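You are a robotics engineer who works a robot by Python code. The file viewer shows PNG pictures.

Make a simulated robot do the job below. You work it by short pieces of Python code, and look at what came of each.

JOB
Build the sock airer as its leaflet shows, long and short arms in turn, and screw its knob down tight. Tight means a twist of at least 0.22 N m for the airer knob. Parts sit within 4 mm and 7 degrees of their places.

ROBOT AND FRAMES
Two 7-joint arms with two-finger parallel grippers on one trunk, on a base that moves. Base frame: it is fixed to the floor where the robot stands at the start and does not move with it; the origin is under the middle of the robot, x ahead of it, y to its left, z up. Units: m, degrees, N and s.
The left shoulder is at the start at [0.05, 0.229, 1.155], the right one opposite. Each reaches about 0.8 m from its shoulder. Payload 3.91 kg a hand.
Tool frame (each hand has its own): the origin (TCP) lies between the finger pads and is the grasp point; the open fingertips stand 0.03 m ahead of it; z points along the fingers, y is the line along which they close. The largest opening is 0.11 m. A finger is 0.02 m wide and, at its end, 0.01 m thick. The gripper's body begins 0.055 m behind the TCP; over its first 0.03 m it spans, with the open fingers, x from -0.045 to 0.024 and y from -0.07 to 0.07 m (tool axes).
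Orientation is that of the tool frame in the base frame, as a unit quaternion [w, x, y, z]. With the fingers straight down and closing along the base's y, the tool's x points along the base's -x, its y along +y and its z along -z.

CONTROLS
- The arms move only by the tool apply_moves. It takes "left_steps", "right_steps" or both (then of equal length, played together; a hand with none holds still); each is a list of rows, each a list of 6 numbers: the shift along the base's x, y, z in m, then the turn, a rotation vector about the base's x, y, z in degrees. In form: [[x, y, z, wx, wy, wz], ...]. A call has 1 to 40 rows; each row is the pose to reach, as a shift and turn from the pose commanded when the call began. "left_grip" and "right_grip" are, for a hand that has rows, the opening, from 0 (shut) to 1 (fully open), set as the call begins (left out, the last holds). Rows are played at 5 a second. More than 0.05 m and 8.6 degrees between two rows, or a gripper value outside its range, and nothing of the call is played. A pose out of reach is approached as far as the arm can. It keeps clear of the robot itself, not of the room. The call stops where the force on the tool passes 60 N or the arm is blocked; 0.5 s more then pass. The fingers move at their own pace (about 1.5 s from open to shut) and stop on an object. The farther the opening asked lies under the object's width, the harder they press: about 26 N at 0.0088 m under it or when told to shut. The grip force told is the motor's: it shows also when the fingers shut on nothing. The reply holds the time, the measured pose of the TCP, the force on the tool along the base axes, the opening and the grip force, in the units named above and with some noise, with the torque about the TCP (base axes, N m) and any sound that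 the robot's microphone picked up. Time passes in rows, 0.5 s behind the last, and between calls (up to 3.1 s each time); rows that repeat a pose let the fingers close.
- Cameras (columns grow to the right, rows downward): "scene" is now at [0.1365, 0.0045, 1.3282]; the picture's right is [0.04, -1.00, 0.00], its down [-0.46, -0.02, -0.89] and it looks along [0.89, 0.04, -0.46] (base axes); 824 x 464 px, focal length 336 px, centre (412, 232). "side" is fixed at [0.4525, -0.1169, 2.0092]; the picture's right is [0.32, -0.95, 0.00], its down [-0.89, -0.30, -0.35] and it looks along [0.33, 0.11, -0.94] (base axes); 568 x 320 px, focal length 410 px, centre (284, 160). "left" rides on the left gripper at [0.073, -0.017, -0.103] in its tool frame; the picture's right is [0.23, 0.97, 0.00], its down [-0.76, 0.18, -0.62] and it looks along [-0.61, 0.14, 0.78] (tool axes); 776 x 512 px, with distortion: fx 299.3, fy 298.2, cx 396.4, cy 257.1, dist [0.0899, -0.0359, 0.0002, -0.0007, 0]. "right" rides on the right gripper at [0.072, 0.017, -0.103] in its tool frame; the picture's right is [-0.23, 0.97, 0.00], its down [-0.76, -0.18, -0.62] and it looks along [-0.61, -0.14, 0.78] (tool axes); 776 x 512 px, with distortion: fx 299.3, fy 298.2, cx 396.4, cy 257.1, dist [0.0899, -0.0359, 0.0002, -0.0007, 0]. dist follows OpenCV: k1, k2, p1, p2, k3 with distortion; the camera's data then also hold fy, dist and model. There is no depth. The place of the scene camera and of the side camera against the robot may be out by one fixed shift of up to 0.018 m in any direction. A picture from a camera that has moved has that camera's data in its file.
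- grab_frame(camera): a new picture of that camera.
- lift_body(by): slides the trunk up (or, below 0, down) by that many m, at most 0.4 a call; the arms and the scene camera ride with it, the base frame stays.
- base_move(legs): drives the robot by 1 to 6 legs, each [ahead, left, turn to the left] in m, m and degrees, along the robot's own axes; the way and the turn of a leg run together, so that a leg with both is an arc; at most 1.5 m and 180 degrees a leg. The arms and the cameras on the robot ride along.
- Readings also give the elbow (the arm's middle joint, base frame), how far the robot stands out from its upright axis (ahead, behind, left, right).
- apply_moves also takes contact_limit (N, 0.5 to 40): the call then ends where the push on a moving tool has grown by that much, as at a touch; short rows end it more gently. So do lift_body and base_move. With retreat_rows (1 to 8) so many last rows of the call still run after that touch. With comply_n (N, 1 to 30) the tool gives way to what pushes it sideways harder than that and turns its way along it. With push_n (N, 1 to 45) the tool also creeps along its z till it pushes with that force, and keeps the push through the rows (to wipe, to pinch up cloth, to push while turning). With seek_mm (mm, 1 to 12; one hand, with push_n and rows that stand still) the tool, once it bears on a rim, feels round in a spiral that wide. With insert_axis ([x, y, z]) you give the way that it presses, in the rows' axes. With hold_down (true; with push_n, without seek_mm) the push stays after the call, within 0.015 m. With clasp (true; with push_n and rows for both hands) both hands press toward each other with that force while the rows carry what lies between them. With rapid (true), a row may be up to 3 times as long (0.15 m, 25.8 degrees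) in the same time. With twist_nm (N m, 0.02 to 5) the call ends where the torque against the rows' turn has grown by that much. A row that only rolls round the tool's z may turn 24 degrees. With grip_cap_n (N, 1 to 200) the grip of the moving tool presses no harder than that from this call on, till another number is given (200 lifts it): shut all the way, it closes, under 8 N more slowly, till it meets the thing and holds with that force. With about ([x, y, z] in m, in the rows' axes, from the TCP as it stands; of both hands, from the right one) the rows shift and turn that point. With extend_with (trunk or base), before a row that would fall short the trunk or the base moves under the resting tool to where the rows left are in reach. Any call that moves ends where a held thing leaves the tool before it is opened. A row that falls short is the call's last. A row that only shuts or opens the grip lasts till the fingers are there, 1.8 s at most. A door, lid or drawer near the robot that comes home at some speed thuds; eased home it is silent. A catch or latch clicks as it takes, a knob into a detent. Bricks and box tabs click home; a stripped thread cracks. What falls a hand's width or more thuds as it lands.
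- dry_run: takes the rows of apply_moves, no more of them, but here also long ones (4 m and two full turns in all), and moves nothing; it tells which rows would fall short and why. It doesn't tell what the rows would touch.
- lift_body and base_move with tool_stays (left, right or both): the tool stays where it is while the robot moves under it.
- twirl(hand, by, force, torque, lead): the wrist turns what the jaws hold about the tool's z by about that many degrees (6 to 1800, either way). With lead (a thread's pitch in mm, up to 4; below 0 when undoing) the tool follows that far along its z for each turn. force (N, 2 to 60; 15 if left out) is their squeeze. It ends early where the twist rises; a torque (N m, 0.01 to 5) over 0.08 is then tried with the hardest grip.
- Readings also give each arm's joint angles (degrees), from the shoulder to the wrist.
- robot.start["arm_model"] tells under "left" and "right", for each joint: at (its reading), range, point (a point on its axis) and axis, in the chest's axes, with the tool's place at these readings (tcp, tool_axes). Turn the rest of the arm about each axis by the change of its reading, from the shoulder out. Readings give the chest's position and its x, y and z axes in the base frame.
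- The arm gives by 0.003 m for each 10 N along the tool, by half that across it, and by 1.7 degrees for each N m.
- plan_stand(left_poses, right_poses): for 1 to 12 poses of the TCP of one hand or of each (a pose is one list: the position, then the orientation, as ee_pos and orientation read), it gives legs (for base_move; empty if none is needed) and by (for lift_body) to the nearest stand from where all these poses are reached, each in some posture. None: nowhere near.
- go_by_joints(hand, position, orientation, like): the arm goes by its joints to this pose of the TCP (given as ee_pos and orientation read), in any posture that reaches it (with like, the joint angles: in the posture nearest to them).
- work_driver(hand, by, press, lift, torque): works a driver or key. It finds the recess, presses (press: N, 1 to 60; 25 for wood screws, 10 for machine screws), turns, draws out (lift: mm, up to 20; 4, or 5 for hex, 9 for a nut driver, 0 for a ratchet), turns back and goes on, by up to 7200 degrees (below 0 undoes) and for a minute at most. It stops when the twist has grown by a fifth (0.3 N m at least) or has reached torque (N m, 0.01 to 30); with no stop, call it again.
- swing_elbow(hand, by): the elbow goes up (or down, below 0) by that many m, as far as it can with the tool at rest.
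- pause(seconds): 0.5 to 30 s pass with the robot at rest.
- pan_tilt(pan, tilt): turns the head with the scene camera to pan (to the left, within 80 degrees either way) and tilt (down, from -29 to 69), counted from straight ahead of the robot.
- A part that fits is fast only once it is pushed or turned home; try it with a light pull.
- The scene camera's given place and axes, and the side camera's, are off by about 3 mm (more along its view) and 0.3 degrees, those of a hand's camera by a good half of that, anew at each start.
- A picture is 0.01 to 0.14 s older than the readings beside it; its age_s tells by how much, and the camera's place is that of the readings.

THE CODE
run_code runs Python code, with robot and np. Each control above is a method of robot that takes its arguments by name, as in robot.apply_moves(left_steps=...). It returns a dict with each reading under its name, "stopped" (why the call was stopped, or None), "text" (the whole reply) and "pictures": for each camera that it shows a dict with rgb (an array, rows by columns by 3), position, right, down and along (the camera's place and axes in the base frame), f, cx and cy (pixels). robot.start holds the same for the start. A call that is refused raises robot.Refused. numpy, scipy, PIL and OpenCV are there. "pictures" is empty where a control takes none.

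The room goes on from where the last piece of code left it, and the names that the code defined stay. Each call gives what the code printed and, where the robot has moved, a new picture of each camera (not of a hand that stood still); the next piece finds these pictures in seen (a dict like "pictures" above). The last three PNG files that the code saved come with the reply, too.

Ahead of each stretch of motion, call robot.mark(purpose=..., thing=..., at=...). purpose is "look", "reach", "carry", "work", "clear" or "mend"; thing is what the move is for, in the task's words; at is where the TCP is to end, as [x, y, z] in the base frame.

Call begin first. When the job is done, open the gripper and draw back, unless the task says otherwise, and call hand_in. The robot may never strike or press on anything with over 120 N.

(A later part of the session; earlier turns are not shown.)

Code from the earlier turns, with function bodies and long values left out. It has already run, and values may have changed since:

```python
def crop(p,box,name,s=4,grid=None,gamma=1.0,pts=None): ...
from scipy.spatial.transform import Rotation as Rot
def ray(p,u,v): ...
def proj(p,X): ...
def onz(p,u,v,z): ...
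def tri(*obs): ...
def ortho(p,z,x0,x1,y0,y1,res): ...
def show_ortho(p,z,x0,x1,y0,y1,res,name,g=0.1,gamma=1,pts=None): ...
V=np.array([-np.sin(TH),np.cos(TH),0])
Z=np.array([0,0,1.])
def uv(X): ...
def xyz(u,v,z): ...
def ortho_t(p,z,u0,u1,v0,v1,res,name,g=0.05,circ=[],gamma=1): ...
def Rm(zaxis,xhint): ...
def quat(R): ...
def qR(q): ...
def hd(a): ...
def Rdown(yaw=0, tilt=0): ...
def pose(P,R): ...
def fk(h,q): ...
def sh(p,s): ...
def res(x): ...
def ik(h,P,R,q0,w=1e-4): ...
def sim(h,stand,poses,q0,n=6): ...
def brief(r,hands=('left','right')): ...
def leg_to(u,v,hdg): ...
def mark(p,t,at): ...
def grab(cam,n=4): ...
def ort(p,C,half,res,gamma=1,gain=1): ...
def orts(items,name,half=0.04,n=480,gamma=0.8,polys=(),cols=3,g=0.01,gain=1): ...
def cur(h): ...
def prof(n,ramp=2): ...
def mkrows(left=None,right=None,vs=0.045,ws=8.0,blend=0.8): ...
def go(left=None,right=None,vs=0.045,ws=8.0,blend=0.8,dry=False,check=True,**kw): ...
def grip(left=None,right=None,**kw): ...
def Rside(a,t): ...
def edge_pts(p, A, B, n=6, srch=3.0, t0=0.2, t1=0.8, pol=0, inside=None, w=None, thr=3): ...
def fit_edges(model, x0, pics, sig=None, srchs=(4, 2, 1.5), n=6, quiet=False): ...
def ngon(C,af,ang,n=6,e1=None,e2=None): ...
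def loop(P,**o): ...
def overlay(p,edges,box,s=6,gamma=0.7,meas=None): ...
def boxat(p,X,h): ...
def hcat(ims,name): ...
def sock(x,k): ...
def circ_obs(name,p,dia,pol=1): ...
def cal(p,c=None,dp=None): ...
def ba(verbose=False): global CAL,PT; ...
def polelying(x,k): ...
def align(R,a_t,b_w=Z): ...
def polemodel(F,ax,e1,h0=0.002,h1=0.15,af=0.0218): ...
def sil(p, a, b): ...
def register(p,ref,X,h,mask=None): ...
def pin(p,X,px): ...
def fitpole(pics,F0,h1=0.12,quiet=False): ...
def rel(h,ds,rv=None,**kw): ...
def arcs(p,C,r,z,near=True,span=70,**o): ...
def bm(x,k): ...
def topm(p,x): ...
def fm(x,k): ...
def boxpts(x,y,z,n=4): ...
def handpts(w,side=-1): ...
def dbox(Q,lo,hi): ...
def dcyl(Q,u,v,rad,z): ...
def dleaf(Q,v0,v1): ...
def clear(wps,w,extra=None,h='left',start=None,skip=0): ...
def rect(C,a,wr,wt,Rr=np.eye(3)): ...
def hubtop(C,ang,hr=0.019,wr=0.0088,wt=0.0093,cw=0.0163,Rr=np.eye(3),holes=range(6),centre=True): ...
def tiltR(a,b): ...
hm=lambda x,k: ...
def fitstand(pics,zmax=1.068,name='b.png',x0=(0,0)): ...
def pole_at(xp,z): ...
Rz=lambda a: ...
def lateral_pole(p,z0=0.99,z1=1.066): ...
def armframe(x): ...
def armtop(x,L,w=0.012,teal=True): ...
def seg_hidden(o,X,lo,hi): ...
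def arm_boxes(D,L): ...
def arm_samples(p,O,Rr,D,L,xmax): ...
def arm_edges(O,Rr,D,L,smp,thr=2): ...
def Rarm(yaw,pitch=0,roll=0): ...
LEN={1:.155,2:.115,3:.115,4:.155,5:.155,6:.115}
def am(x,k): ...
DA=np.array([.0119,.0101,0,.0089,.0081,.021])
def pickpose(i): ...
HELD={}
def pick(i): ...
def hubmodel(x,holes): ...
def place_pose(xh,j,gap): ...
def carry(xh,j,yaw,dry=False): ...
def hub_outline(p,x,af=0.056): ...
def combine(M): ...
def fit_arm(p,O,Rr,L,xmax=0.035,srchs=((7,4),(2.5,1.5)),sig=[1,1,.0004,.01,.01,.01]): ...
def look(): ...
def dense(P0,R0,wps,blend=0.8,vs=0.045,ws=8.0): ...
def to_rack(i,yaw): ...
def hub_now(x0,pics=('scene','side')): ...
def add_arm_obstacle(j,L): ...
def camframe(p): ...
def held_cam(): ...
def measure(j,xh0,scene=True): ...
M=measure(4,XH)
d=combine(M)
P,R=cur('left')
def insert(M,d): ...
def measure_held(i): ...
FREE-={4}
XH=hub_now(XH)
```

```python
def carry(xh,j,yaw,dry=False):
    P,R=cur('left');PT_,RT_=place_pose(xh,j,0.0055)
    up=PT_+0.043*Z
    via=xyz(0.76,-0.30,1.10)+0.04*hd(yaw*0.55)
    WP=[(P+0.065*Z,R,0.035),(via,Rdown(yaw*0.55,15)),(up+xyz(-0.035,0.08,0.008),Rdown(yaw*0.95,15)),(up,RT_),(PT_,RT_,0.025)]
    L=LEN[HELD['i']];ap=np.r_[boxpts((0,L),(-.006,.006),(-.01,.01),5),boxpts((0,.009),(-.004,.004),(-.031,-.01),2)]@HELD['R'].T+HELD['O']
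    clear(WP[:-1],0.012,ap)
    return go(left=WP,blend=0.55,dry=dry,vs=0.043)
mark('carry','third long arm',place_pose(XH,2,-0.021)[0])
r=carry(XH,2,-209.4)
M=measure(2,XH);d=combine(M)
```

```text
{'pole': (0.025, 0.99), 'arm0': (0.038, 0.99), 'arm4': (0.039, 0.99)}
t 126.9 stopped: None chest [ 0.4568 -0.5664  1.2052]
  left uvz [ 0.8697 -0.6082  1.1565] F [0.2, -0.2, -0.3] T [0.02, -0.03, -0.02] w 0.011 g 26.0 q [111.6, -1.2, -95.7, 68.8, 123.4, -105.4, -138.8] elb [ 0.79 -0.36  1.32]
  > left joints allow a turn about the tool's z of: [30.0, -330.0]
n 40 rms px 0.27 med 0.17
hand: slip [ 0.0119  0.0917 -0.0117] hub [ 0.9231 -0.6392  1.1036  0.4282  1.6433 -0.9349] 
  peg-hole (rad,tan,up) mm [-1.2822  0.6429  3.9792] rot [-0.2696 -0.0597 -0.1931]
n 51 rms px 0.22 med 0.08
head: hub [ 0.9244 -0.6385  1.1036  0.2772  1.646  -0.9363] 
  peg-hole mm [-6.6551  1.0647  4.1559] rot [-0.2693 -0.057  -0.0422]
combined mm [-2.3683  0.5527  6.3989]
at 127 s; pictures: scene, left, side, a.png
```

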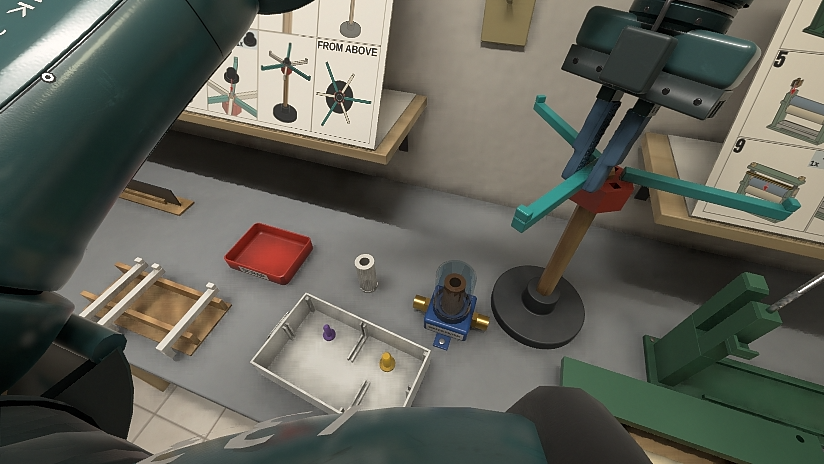

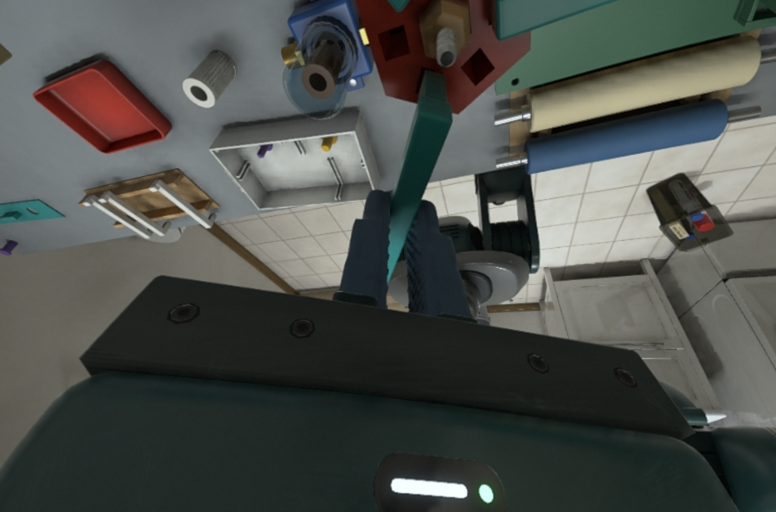

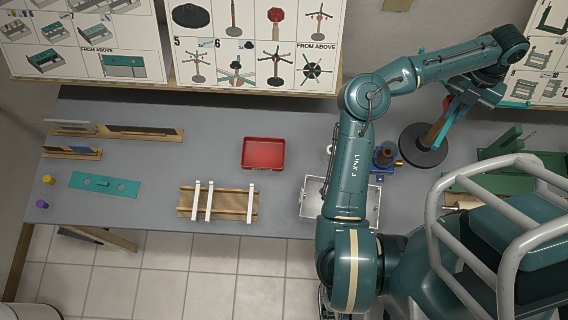

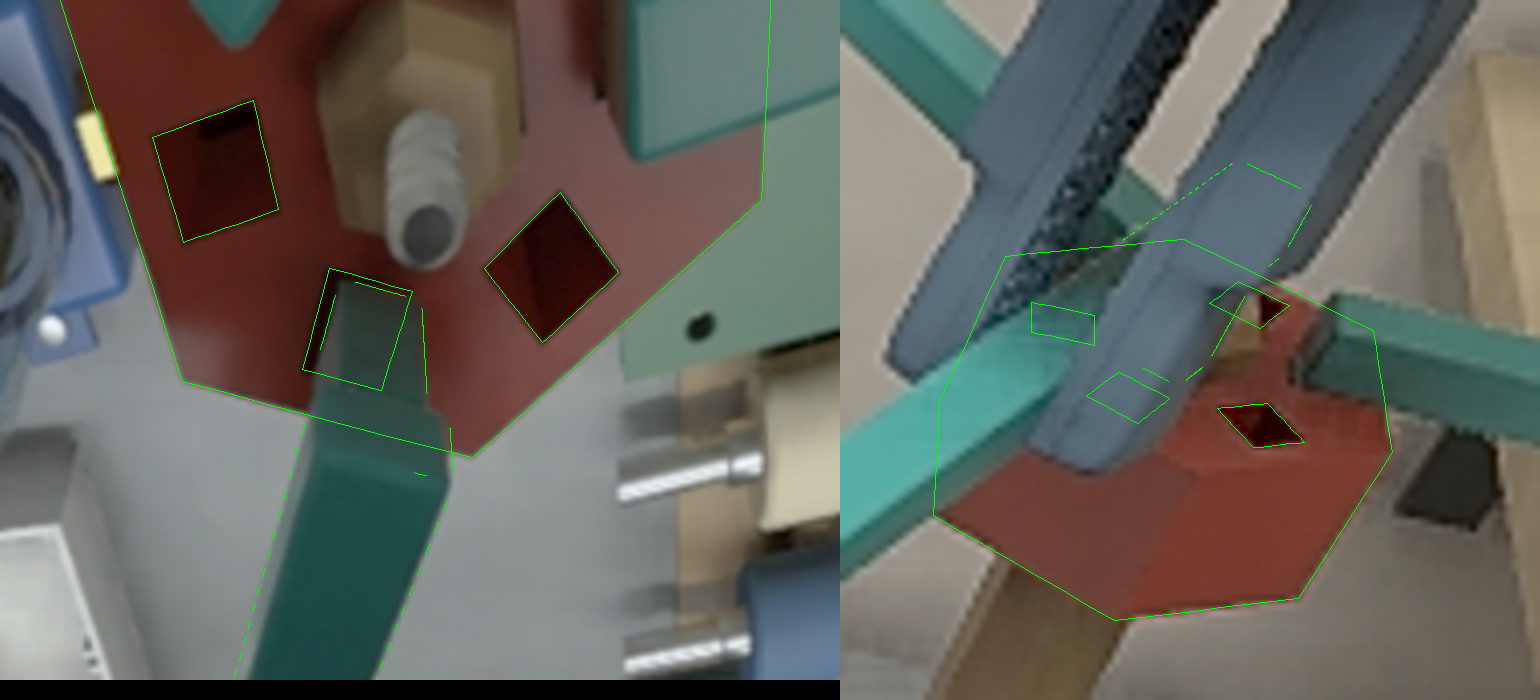

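```python
dep=insert(M,np.array([-0.00145,0.0006,0.0045]))
```

```text
t 129.3 stopped: stopped in row 10 (left hand): the force on the tool changed by as much as was asked; the commanded pose now lies on the row's line, as far along as the tool got chest [ 0.4567 -0.5664  1.2045]
  left uvz [ 0.8678 -0.6067  1.1326] F [-0.5, 0.2, -0.5] T [-0.01, -0.06, -0.02] w 0.011 g 25.9 q [110.1, -0.3, -97.4, 71.6, 122.6, -102.4, -138.2] elb [ 0.8  -0.36  1.31]
  > left joints allow a turn about the tool's z of: [40.0, -330.0]
  > stopped in row 10 (left hand): the force on the tool changed by as much as was asked; the commanded pose now lies on the row's line, as far along as the tool got
depth mm 19.40000000000003
at 129 s; pictures: scene, left, side, a.png
```

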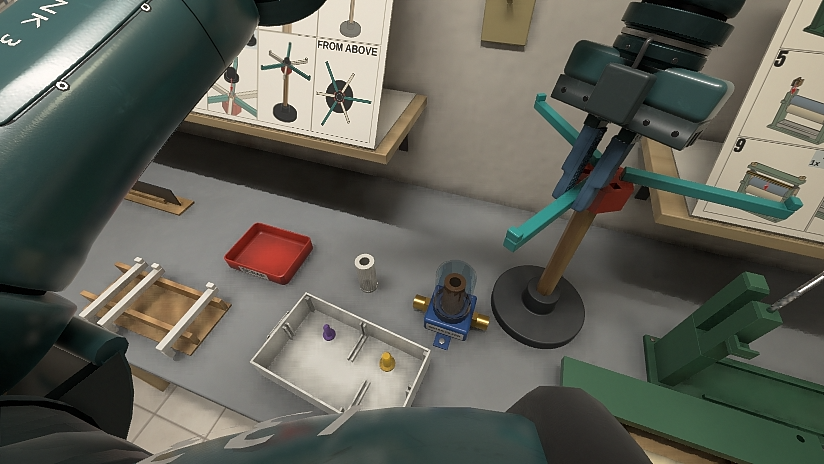

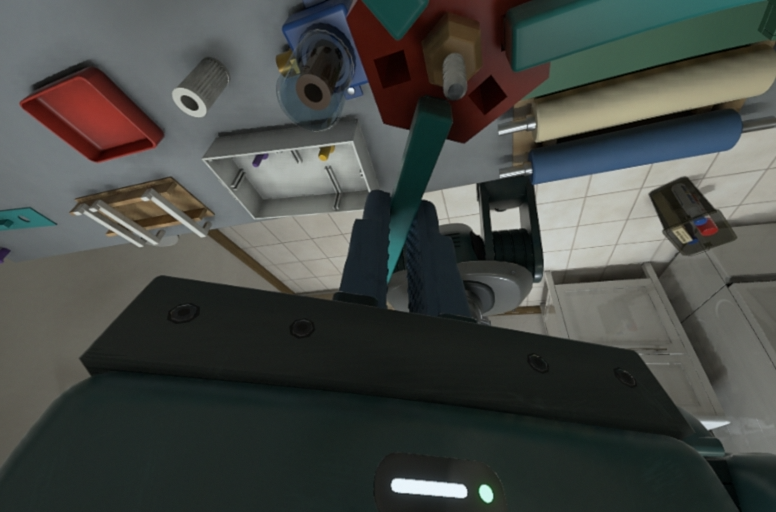

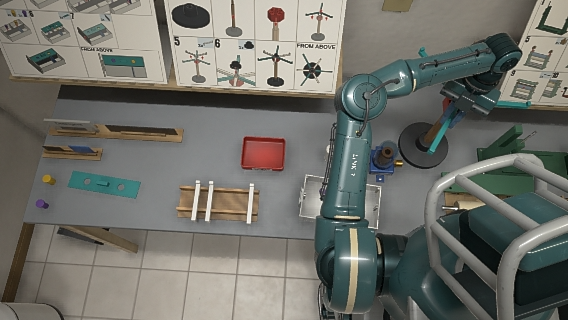

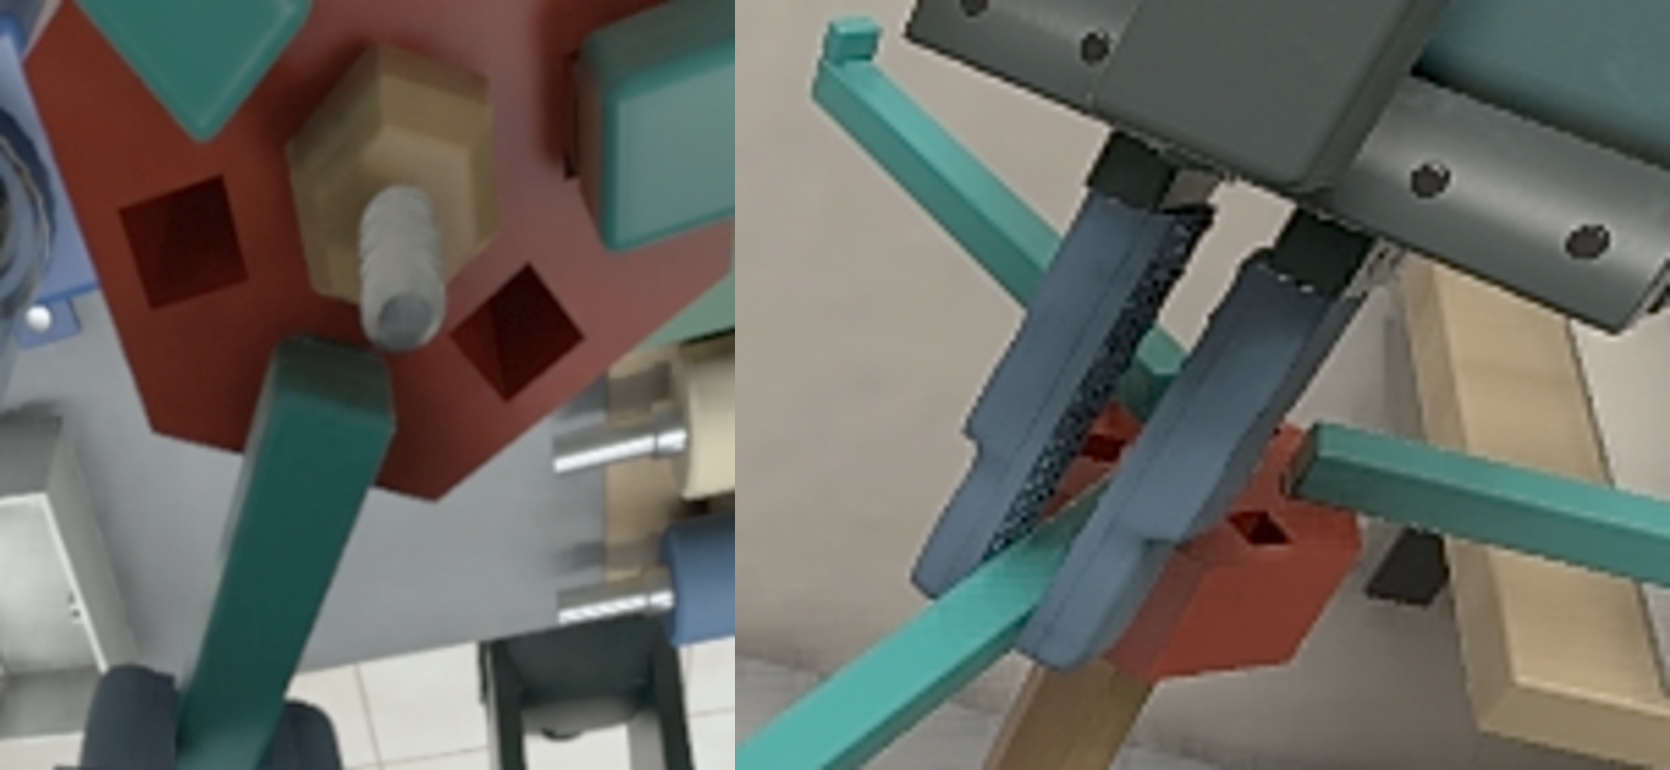

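```python
mark('clear','third long arm',cur('left')[0]+0.06*Z)
grip(left=0.26);FREE-={2};add_arm_obstacle(2,.155)
mark('reach','first short arm',pickpose(6)[0])
to_rack(6,-209.4)
XH=hub_now([0.922,-0.637,1.1035,0.4,0.5,0])
mark('carry','first short arm',place_pose(XH,5,-0.021)[0])
r=carry(XH,5,-29.4)
M=measure(5,XH);d=combine(M)
```

```text
t 130.1 stopped: None chest [ 0.4568 -0.5664  1.2046]
  left uvz [ 0.8678 -0.6067  1.1326] F [0.0, 0.1, 0.6] T [0.01, 0.0, 0.02] w 0.0288 g 0.0 q [110.1, -0.3, -97.4, 71.7, 122.6, -102.4, -138.1] elb [ 0.8  -0.36  1.31]
  > left_mean force: [0.23, -0.03, -0.16]
  > right_mean force: [-0.12, -0.02, -0.29]
  > left joints allow a turn about the tool's z of: [40.0, -330.0]
{'pole': (0.05, 0.03), 'arm2': (0.016, 0.03)}
t 138.0 stopped: None chest [ 0.4568 -0.5664  1.2046]
  left uvz [ 0.6853 -0.1255  0.8803] F [-0.7, -0.1, 0.0] T [0.03, 0.0, 0.0] w 0.0288 g 0.1 q [111.8, 127.8, -134.5, 131.5, 58.8, -64.9, 12.4] elb [ 0.34 -0.08  1.13]
  > left joints allow a turn about the tool's z of: [200.0, -170.0]
pose error mm [ 0.9364 -1.4098  1.3053]
t 138.8 stopped: None chest [ 0.4568 -0.5664  1.2046]
  left uvz [ 0.6853 -0.1255  0.8803] F [0.0, -0.5, 0.1] T [-0.03, 0.02, 0.03] w 0.0109 g 26.0 q [111.8, 127.8, -134.5, 131.5, 58.8, -64.9, 12.4] elb [ 0.34 -0.08  1.13]
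  > left_mean force: [-0.05, 0.12, -0.08]
  > right_mean force: [-0.05, 0.0, -0.26]
  > left joints allow a turn about the tool's z of: [200.0, -170.0]
root [ 0.637  -0.1245  0.865 ] in cam [ 0.0124 -0.0451  0.0988]
in tool [0.0509 0.0008 0.002 ]
n 142 rms px 0.27 med 0.14
hub [ 0.921  -0.6366  1.1029  0.5678 -0.5715 -0.027 ]
{'leaf2': (0.059, 0.99), 'pole': (0.024, 0.99), 'arm0': (0.032, 0.99), 'arm4': (0.033, 0.99), 'arm2': (0.035, 0.97)}
t 143.7 stopped: None chest [ 0.4568 -0.5659  1.2051]
  left uvz [ 0.9754 -0.6669  1.1528] F [1.0, -0.5, -0.1] T [0.04, 0.03, -0.01] w 0.0109 g 25.9 q [114.0, -3.7, -100.7, 64.3, 107.3, -77.5, 37.3] elb [ 0.79 -0.38  1.33]
  > left joints allow a turn about the tool's z of: [210.0, -140.0]
n 27 rms px 0.27 med 0.15
hand: slip [ 0.0201 -0.0072 -0.0085] hub [ 0.9205 -0.6362  1.1037  0.2037 -0.5517 -0.0373] 
  peg-hole (rad,tan,up) mm [0.3617 0.7708 3.3953] rot [-0.0145 -0.1478  0.7077]
n 55 rms px 0.19 med 0.09
head: hub [ 0.92   -0.6363  1.1037  0.6361 -0.5238 -0.0141] 
  peg-hole mm [-0.2071  0.5478  3.4041] rot [ 0.0191 -0.1608  0.2751]
combined mm [0.5246 0.8125 2.9977]
at 144 s; pictures: scene, left, side, c.png, b.png, a.png
```

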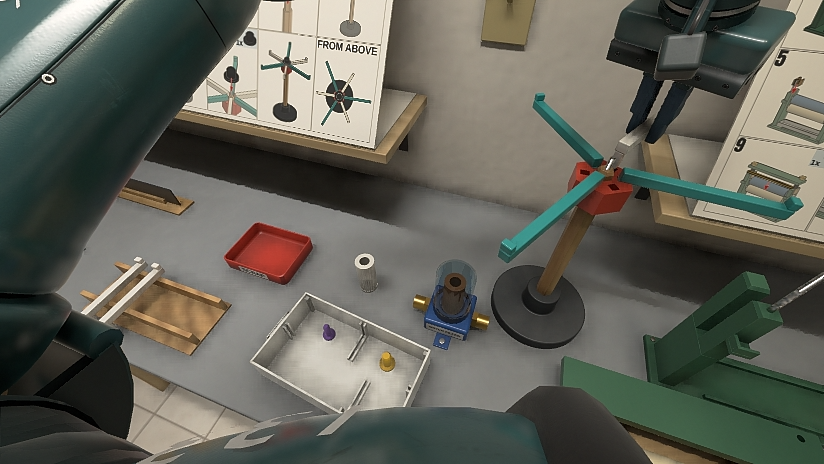

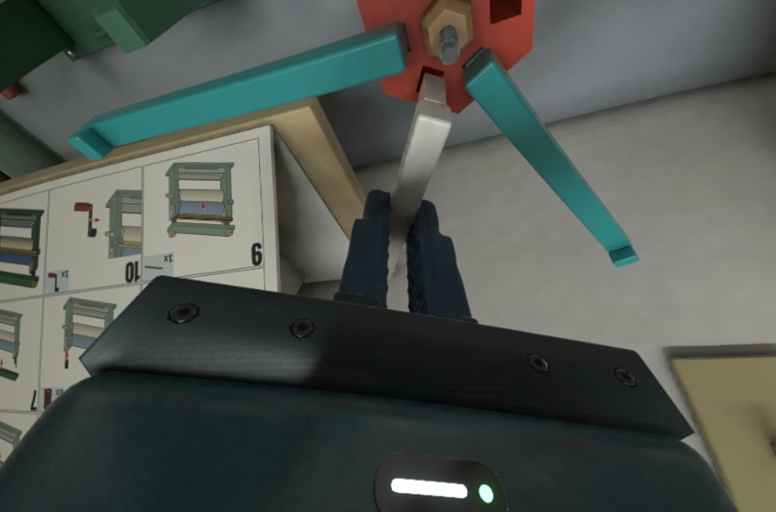

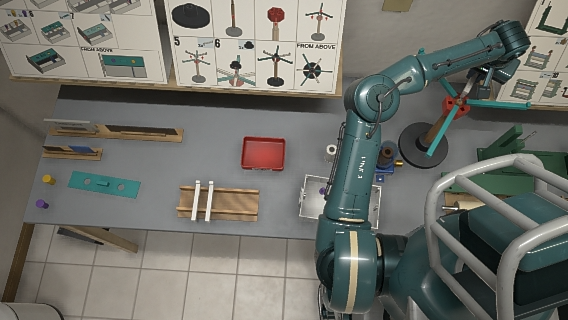

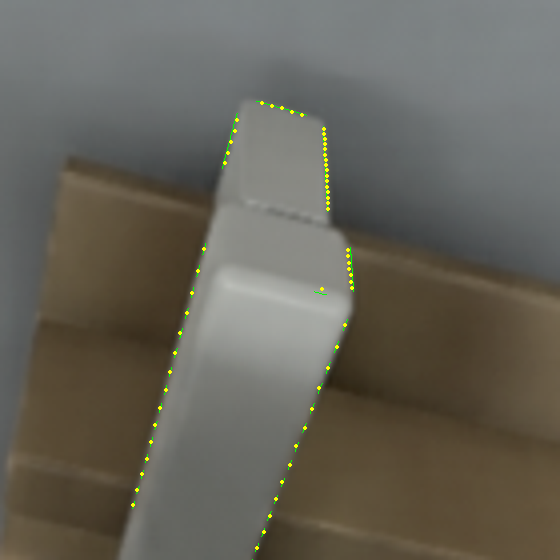

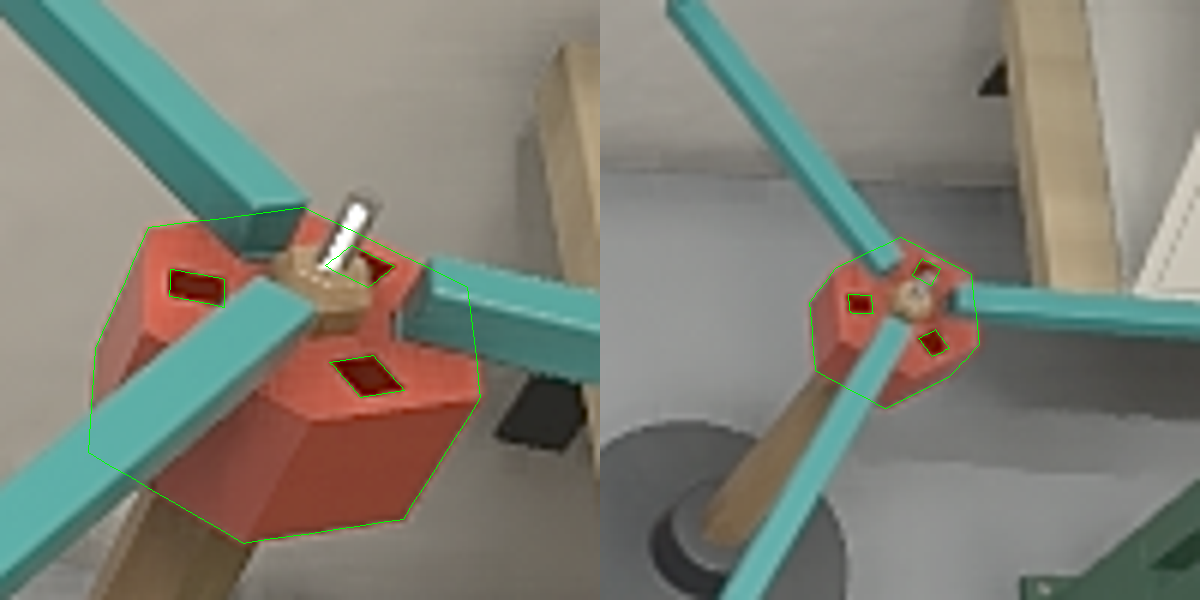

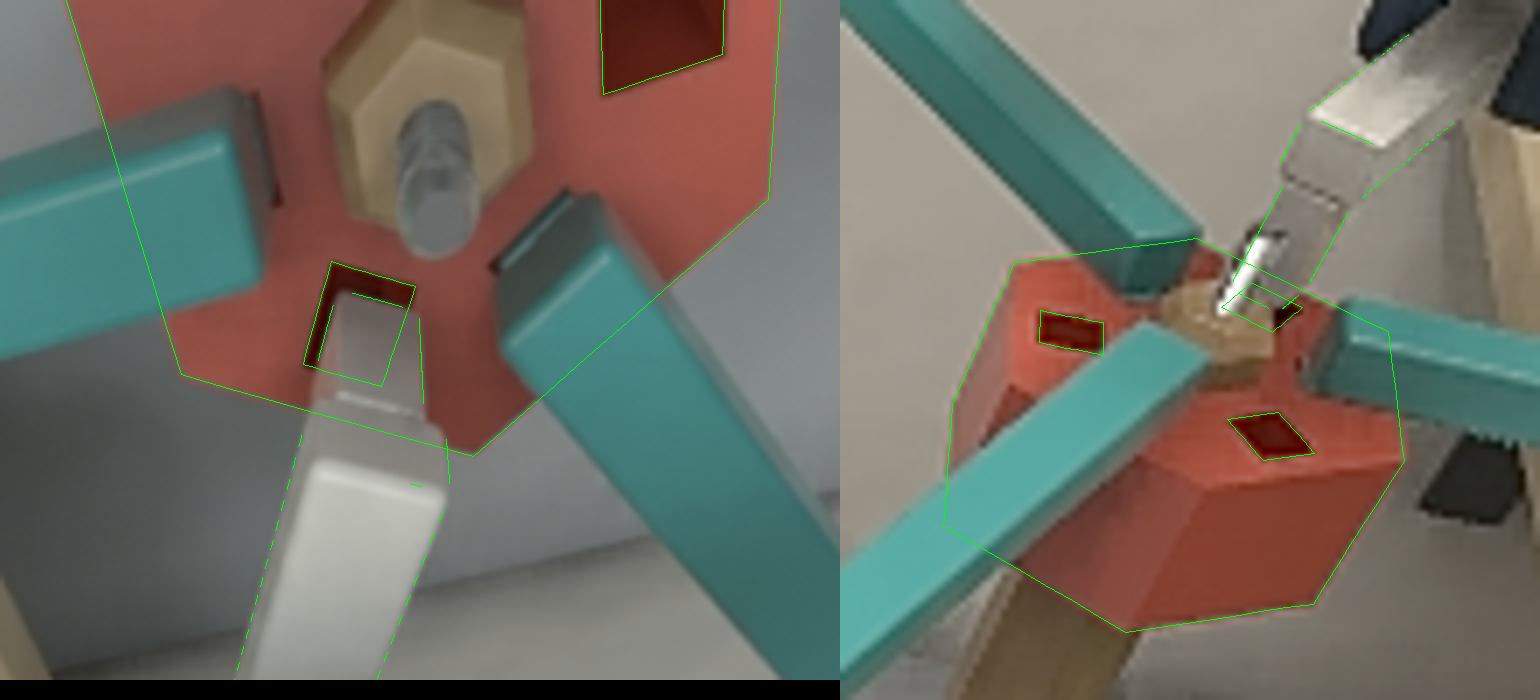

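```python
dep=insert(M,np.array([0.00042,0.0008,0.0033]))
```

```text
t 146.3 stopped: stopped in row 10 (left hand): the force on the tool changed by as much as was asked; the commanded pose now lies on the row's line, as far along as the tool got chest [ 0.4567 -0.5659  1.2051]
  left uvz [ 0.9741 -0.668   1.1298] F [-0.6, 0.3, 0.7] T [0.02, 0.05, 0.0] w 0.0109 g 25.8 q [111.9, -3.5, -101.6, 66.0, 105.4, -75.5, 38.7] elb [ 0.79 -0.37  1.32]
  > left joints allow a turn about the tool's z of: [210.0, -140.0]
  > stopped in row 10 (left hand): the force on the tool changed by as much as was asked; the commanded pose now lies on the row's line, as far along as the tool got
depth mm 19.70000000000013
at 146 s; pictures: scene, left, side, a.png
```

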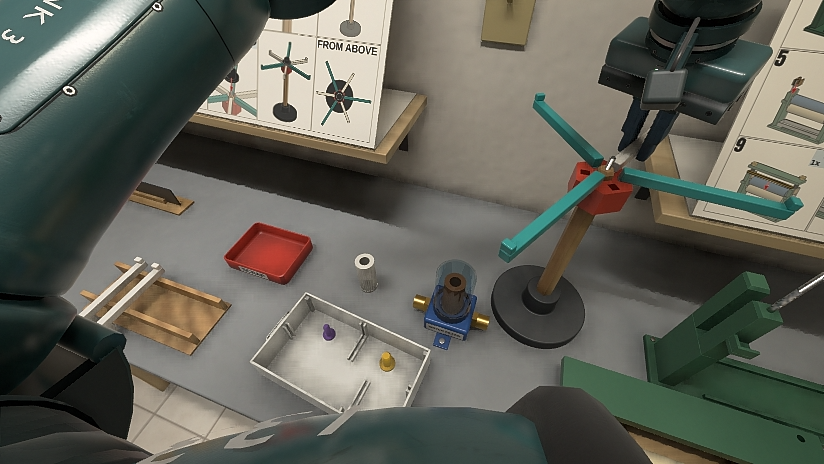

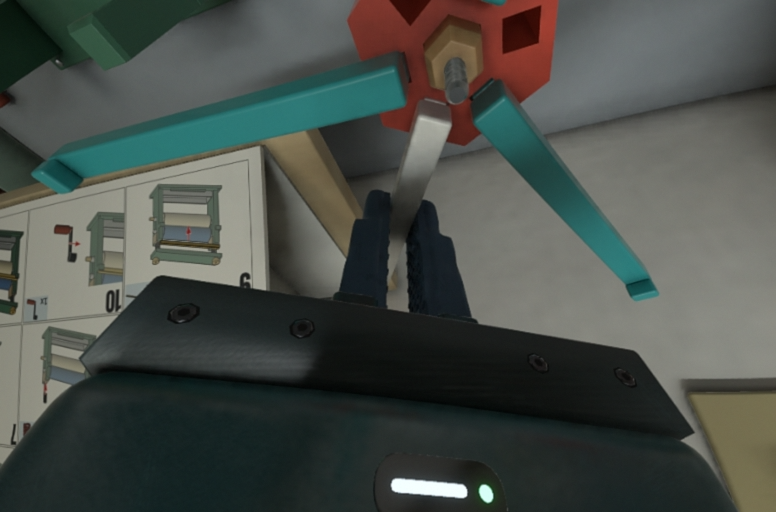

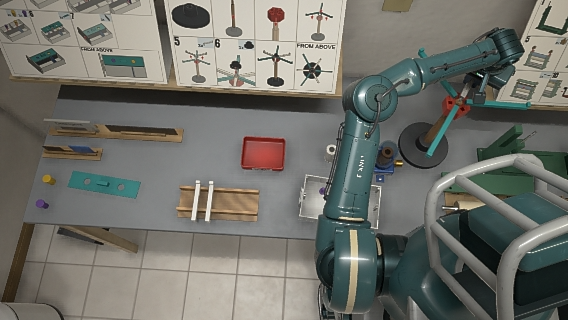

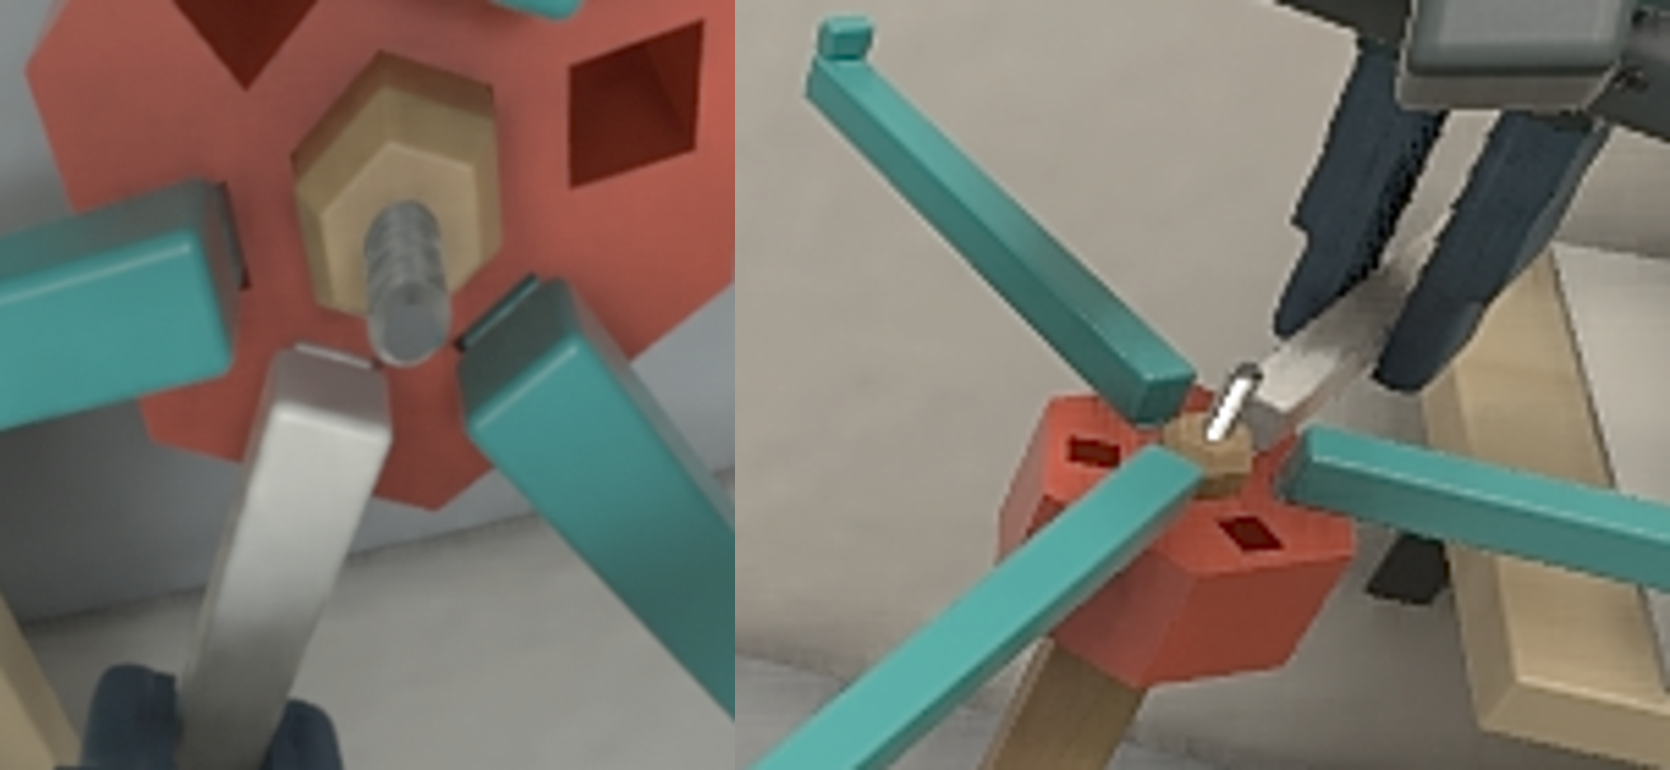

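```python
mark('clear','first short arm',cur('left')[0]+0.06*Z)
grip(left=0.26);FREE-={5};add_arm_obstacle(5,.115)
mark('reach','second short arm',pickpose(3)[0])
to_rack(3,-29.4)
XH=hub_now([0.923,-0.6375,1.1035,0.4,0.5,-0.3])
mark('carry','second short arm',place_pose(XH,1,-0.021)[0])
r=carry(XH,1,90.6)
M=measure(1,XH);d=combine(M)
```

```text
t 146.8 stopped: None chest [ 0.4568 -0.566   1.2051]
  left uvz [ 0.9741 -0.668   1.1297] F [-0.6, 0.4, -0.1] T [-0.02, -0.01, 0.02] w 0.0289 g 0.0 q [111.9, -3.5, -101.6, 66.0, 105.4, -75.5, 38.7] elb [ 0.79 -0.37  1.32]
  > left_mean force: [0.19, -0.35, 0.11]
  > right_mean force: [-0.02, 0.02, -0.25]
  > left joints allow a turn about the tool's z of: [210.0, -140.0]
{'pole': (0.026, 0.14), 'arm0': (0.029, 0.03), 'arm4': (0.029, 0.03), 'arm2': (0.036, 0.16), 'arm5': (0.01, 0.03)}
t 152.5 stopped: None chest [ 0.4569 -0.5659  1.2056]
  left uvz [ 0.6858 -0.0048  0.8802] F [-0.2, -0.1, 0.7] T [-0.02, -0.01, 0.02] w 0.0289 g 0.0 q [125.7, 132.6, -128.6, 109.7, 68.4, -74.0, -15.3] elb [ 0.35 -0.1   1.08]
  > left joints allow a turn about the tool's z of: [160.0, -190.0]
pose error mm [1.4956 2.186  1.2053]
t 153.3 stopped: None chest [ 0.4568 -0.566   1.2055]
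  left uvz [ 0.6863 -0.0063  0.8796] F [-0.1, 0.1, -0.3] T [-0.01, -0.01, 0.0] w 0.0109 g 26.0 q [125.6, 132.7, -128.5, 109.7, 68.4, -73.9, -15.3] elb [ 0.35 -0.1   1.08]
  > left_mean force: [-0.08, -0.27, 0.24]
  > right_mean force: [-0.24, -0.22, -0.53]
  > left joints allow a turn about the tool's z of: [160.0, -190.0]
root [ 0.6367 -0.0052  0.865 ] in cam [ 0.0124 -0.0447  0.0974]
in tool [0.0514 0.0009 0.0009]
n 118 rms px 0.23 med 0.13
hub [ 0.9214 -0.6367  1.1031  0.9099 -0.3029 -0.0927]
{'pole': (0.025, 0.99), 'arm0': (0.034, 0.99), 'arm4': (0.043, 0.99), 'arm2': (0.033, 0.99), 'arm5': (0.039, 0.99)}
t 158.2 stopped: None chest [ 0.4558 -0.566   1.2048]
  left uvz [ 0.9208 -0.574   1.154 ] F [-0.1, 0.5, -0.3] T [0.0, 0.02, 0.01] w 0.0109 g 26.0 q [121.8, -1.3, -110.9, 70.8, 120.7, -96.6, 154.2] elb [ 0.77 -0.36  1.36]
  > left joints allow a turn about the tool's z of: [330.0, -20.0]
n 25 rms px 0.23 med 0.15
hand: slip [-0.1155  0.0997 -0.0096] hub [ 0.919  -0.637   1.1046  0.0643 -0.2754 -0.0768] 
  peg-hole (rad,tan,up) mm [-0.7066 -0.9185  5.0877] rot [0.1348 0.0263 0.7623]
n 44 rms px 0.23 med 0.07
head: hub [ 0.9193 -0.6362  1.1046  0.3257 -0.2552 -0.0696] 
  peg-hole mm [-0.0328  1.0915  5.0988] rot [0.1145 0.0192 0.501 ]
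combined mm [-0.3048 -0.7477  4.0629]
at 158 s; pictures: scene, left, side, c.png, b.png, a.png
```

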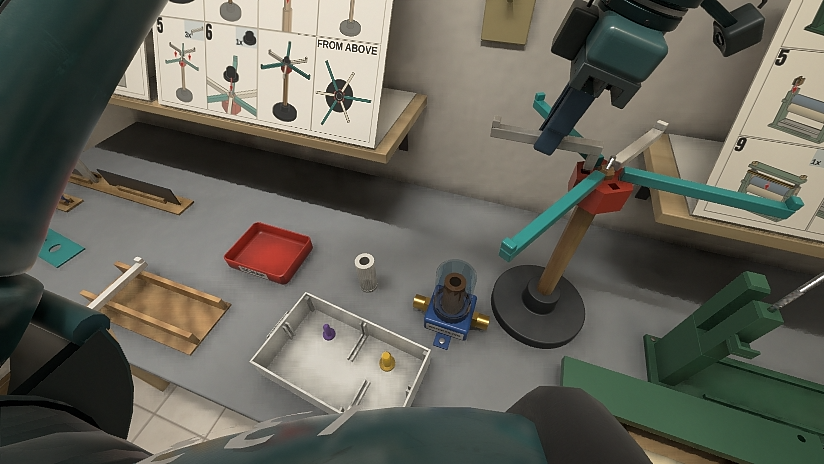

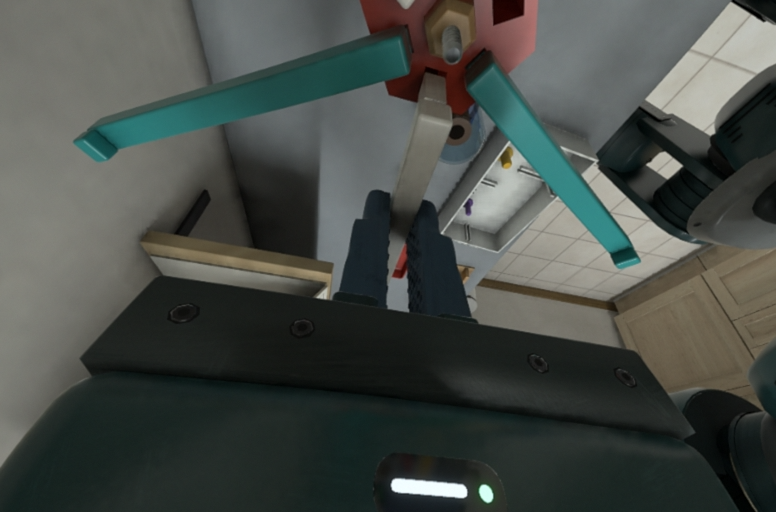

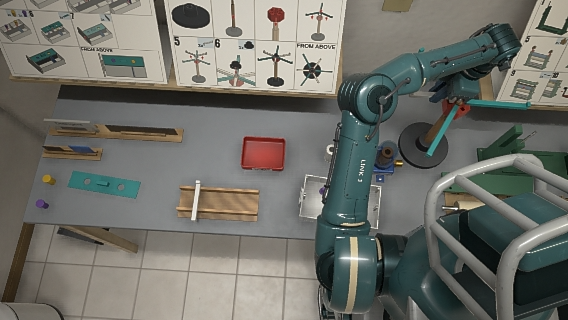

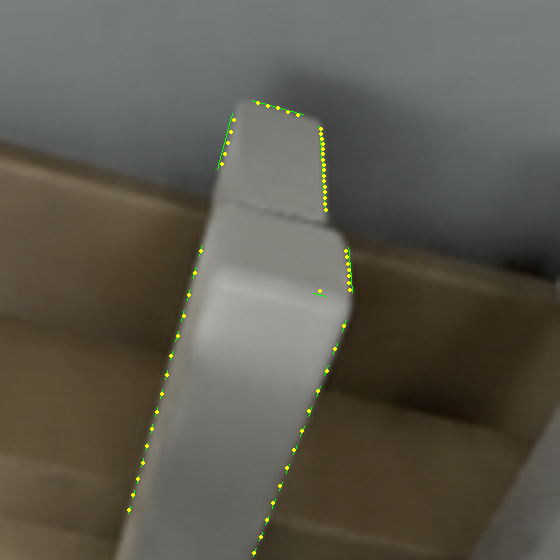

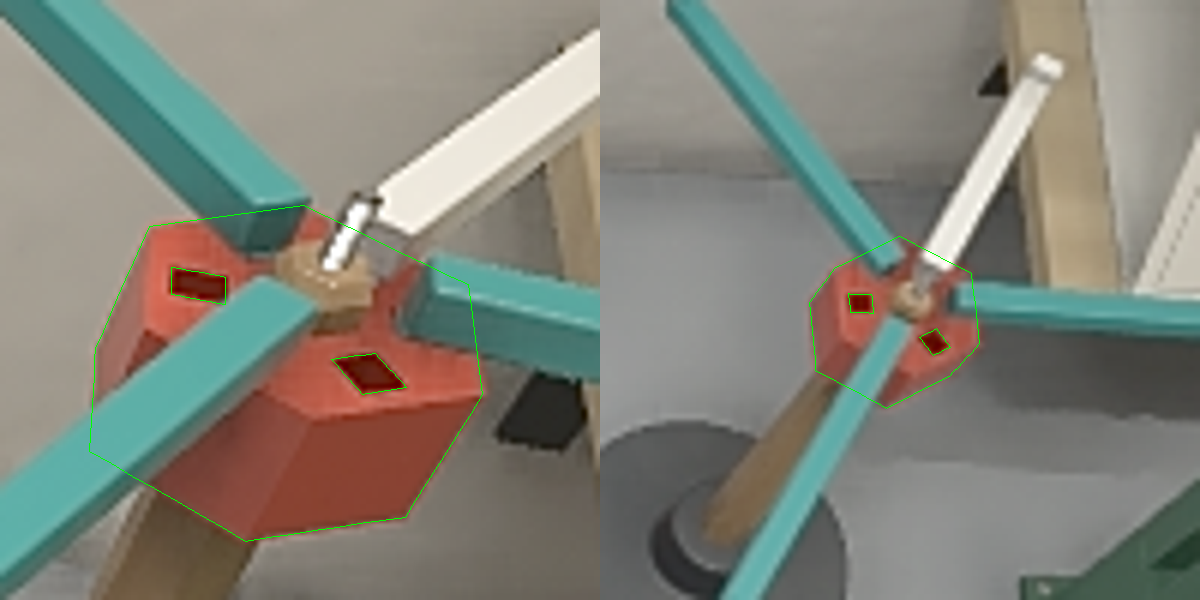

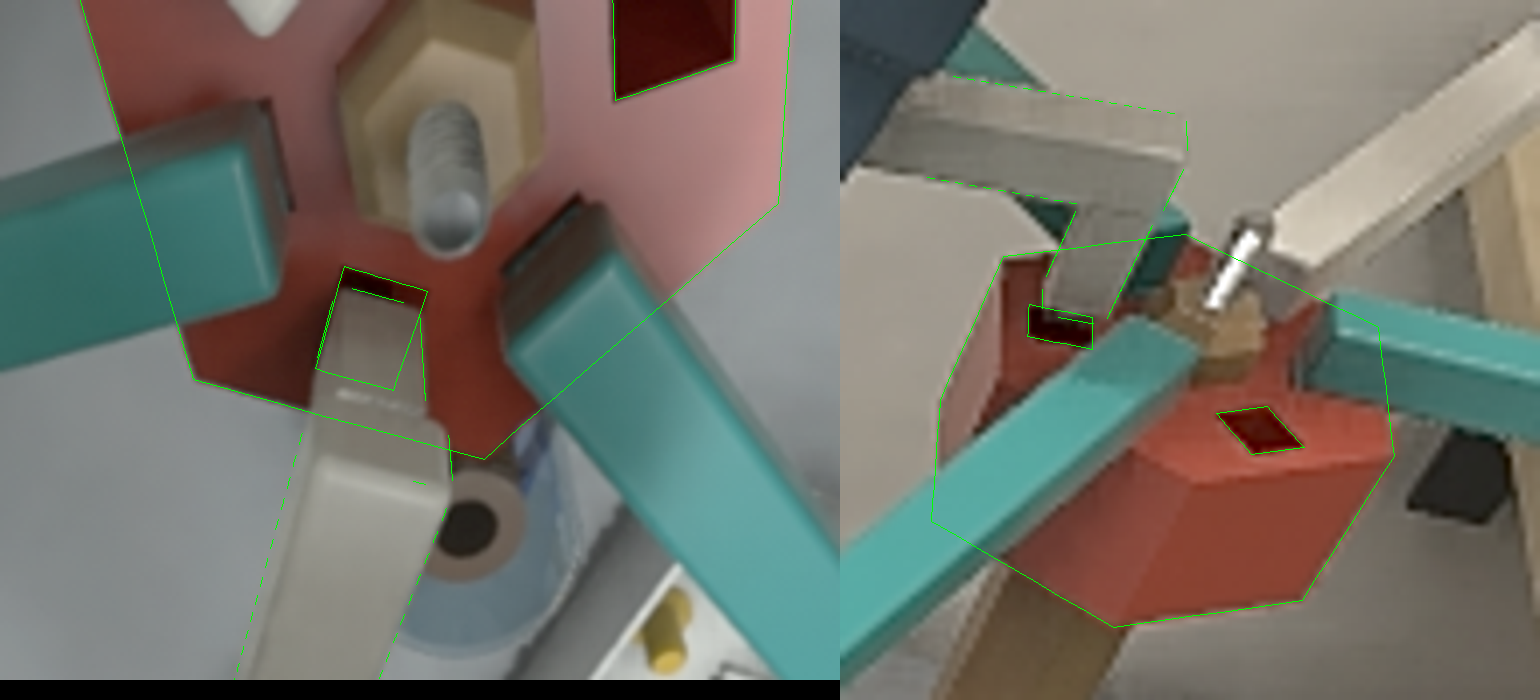

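```python
dep=insert(M,d)
```

```text
t 160.6 stopped: stopped in row 10 (left hand): the force on the tool changed by as much as was asked; the commanded pose now lies on the row's line, as far along as the tool got chest [ 0.4565 -0.5677  1.2055]
  left uvz [ 0.919  -0.5729  1.129 ] F [-0.7, 0.7, 0.3] T [-0.04, -0.01, -0.03] w 0.0109 g 25.8 q [120.5, -1.2, -112.9, 73.1, 120.3, -93.2, 155.4] elb [ 0.78 -0.36  1.36]
  > left joints allow a turn about the tool's z of: [330.0, -30.0]
  > stopped in row 10 (left hand): the force on the tool changed by as much as was asked; the commanded pose now lies on the row's line, as far along as the tool got
depth mm 20.93707922776154
at 161 s; pictures: scene, left, side, a.png
```

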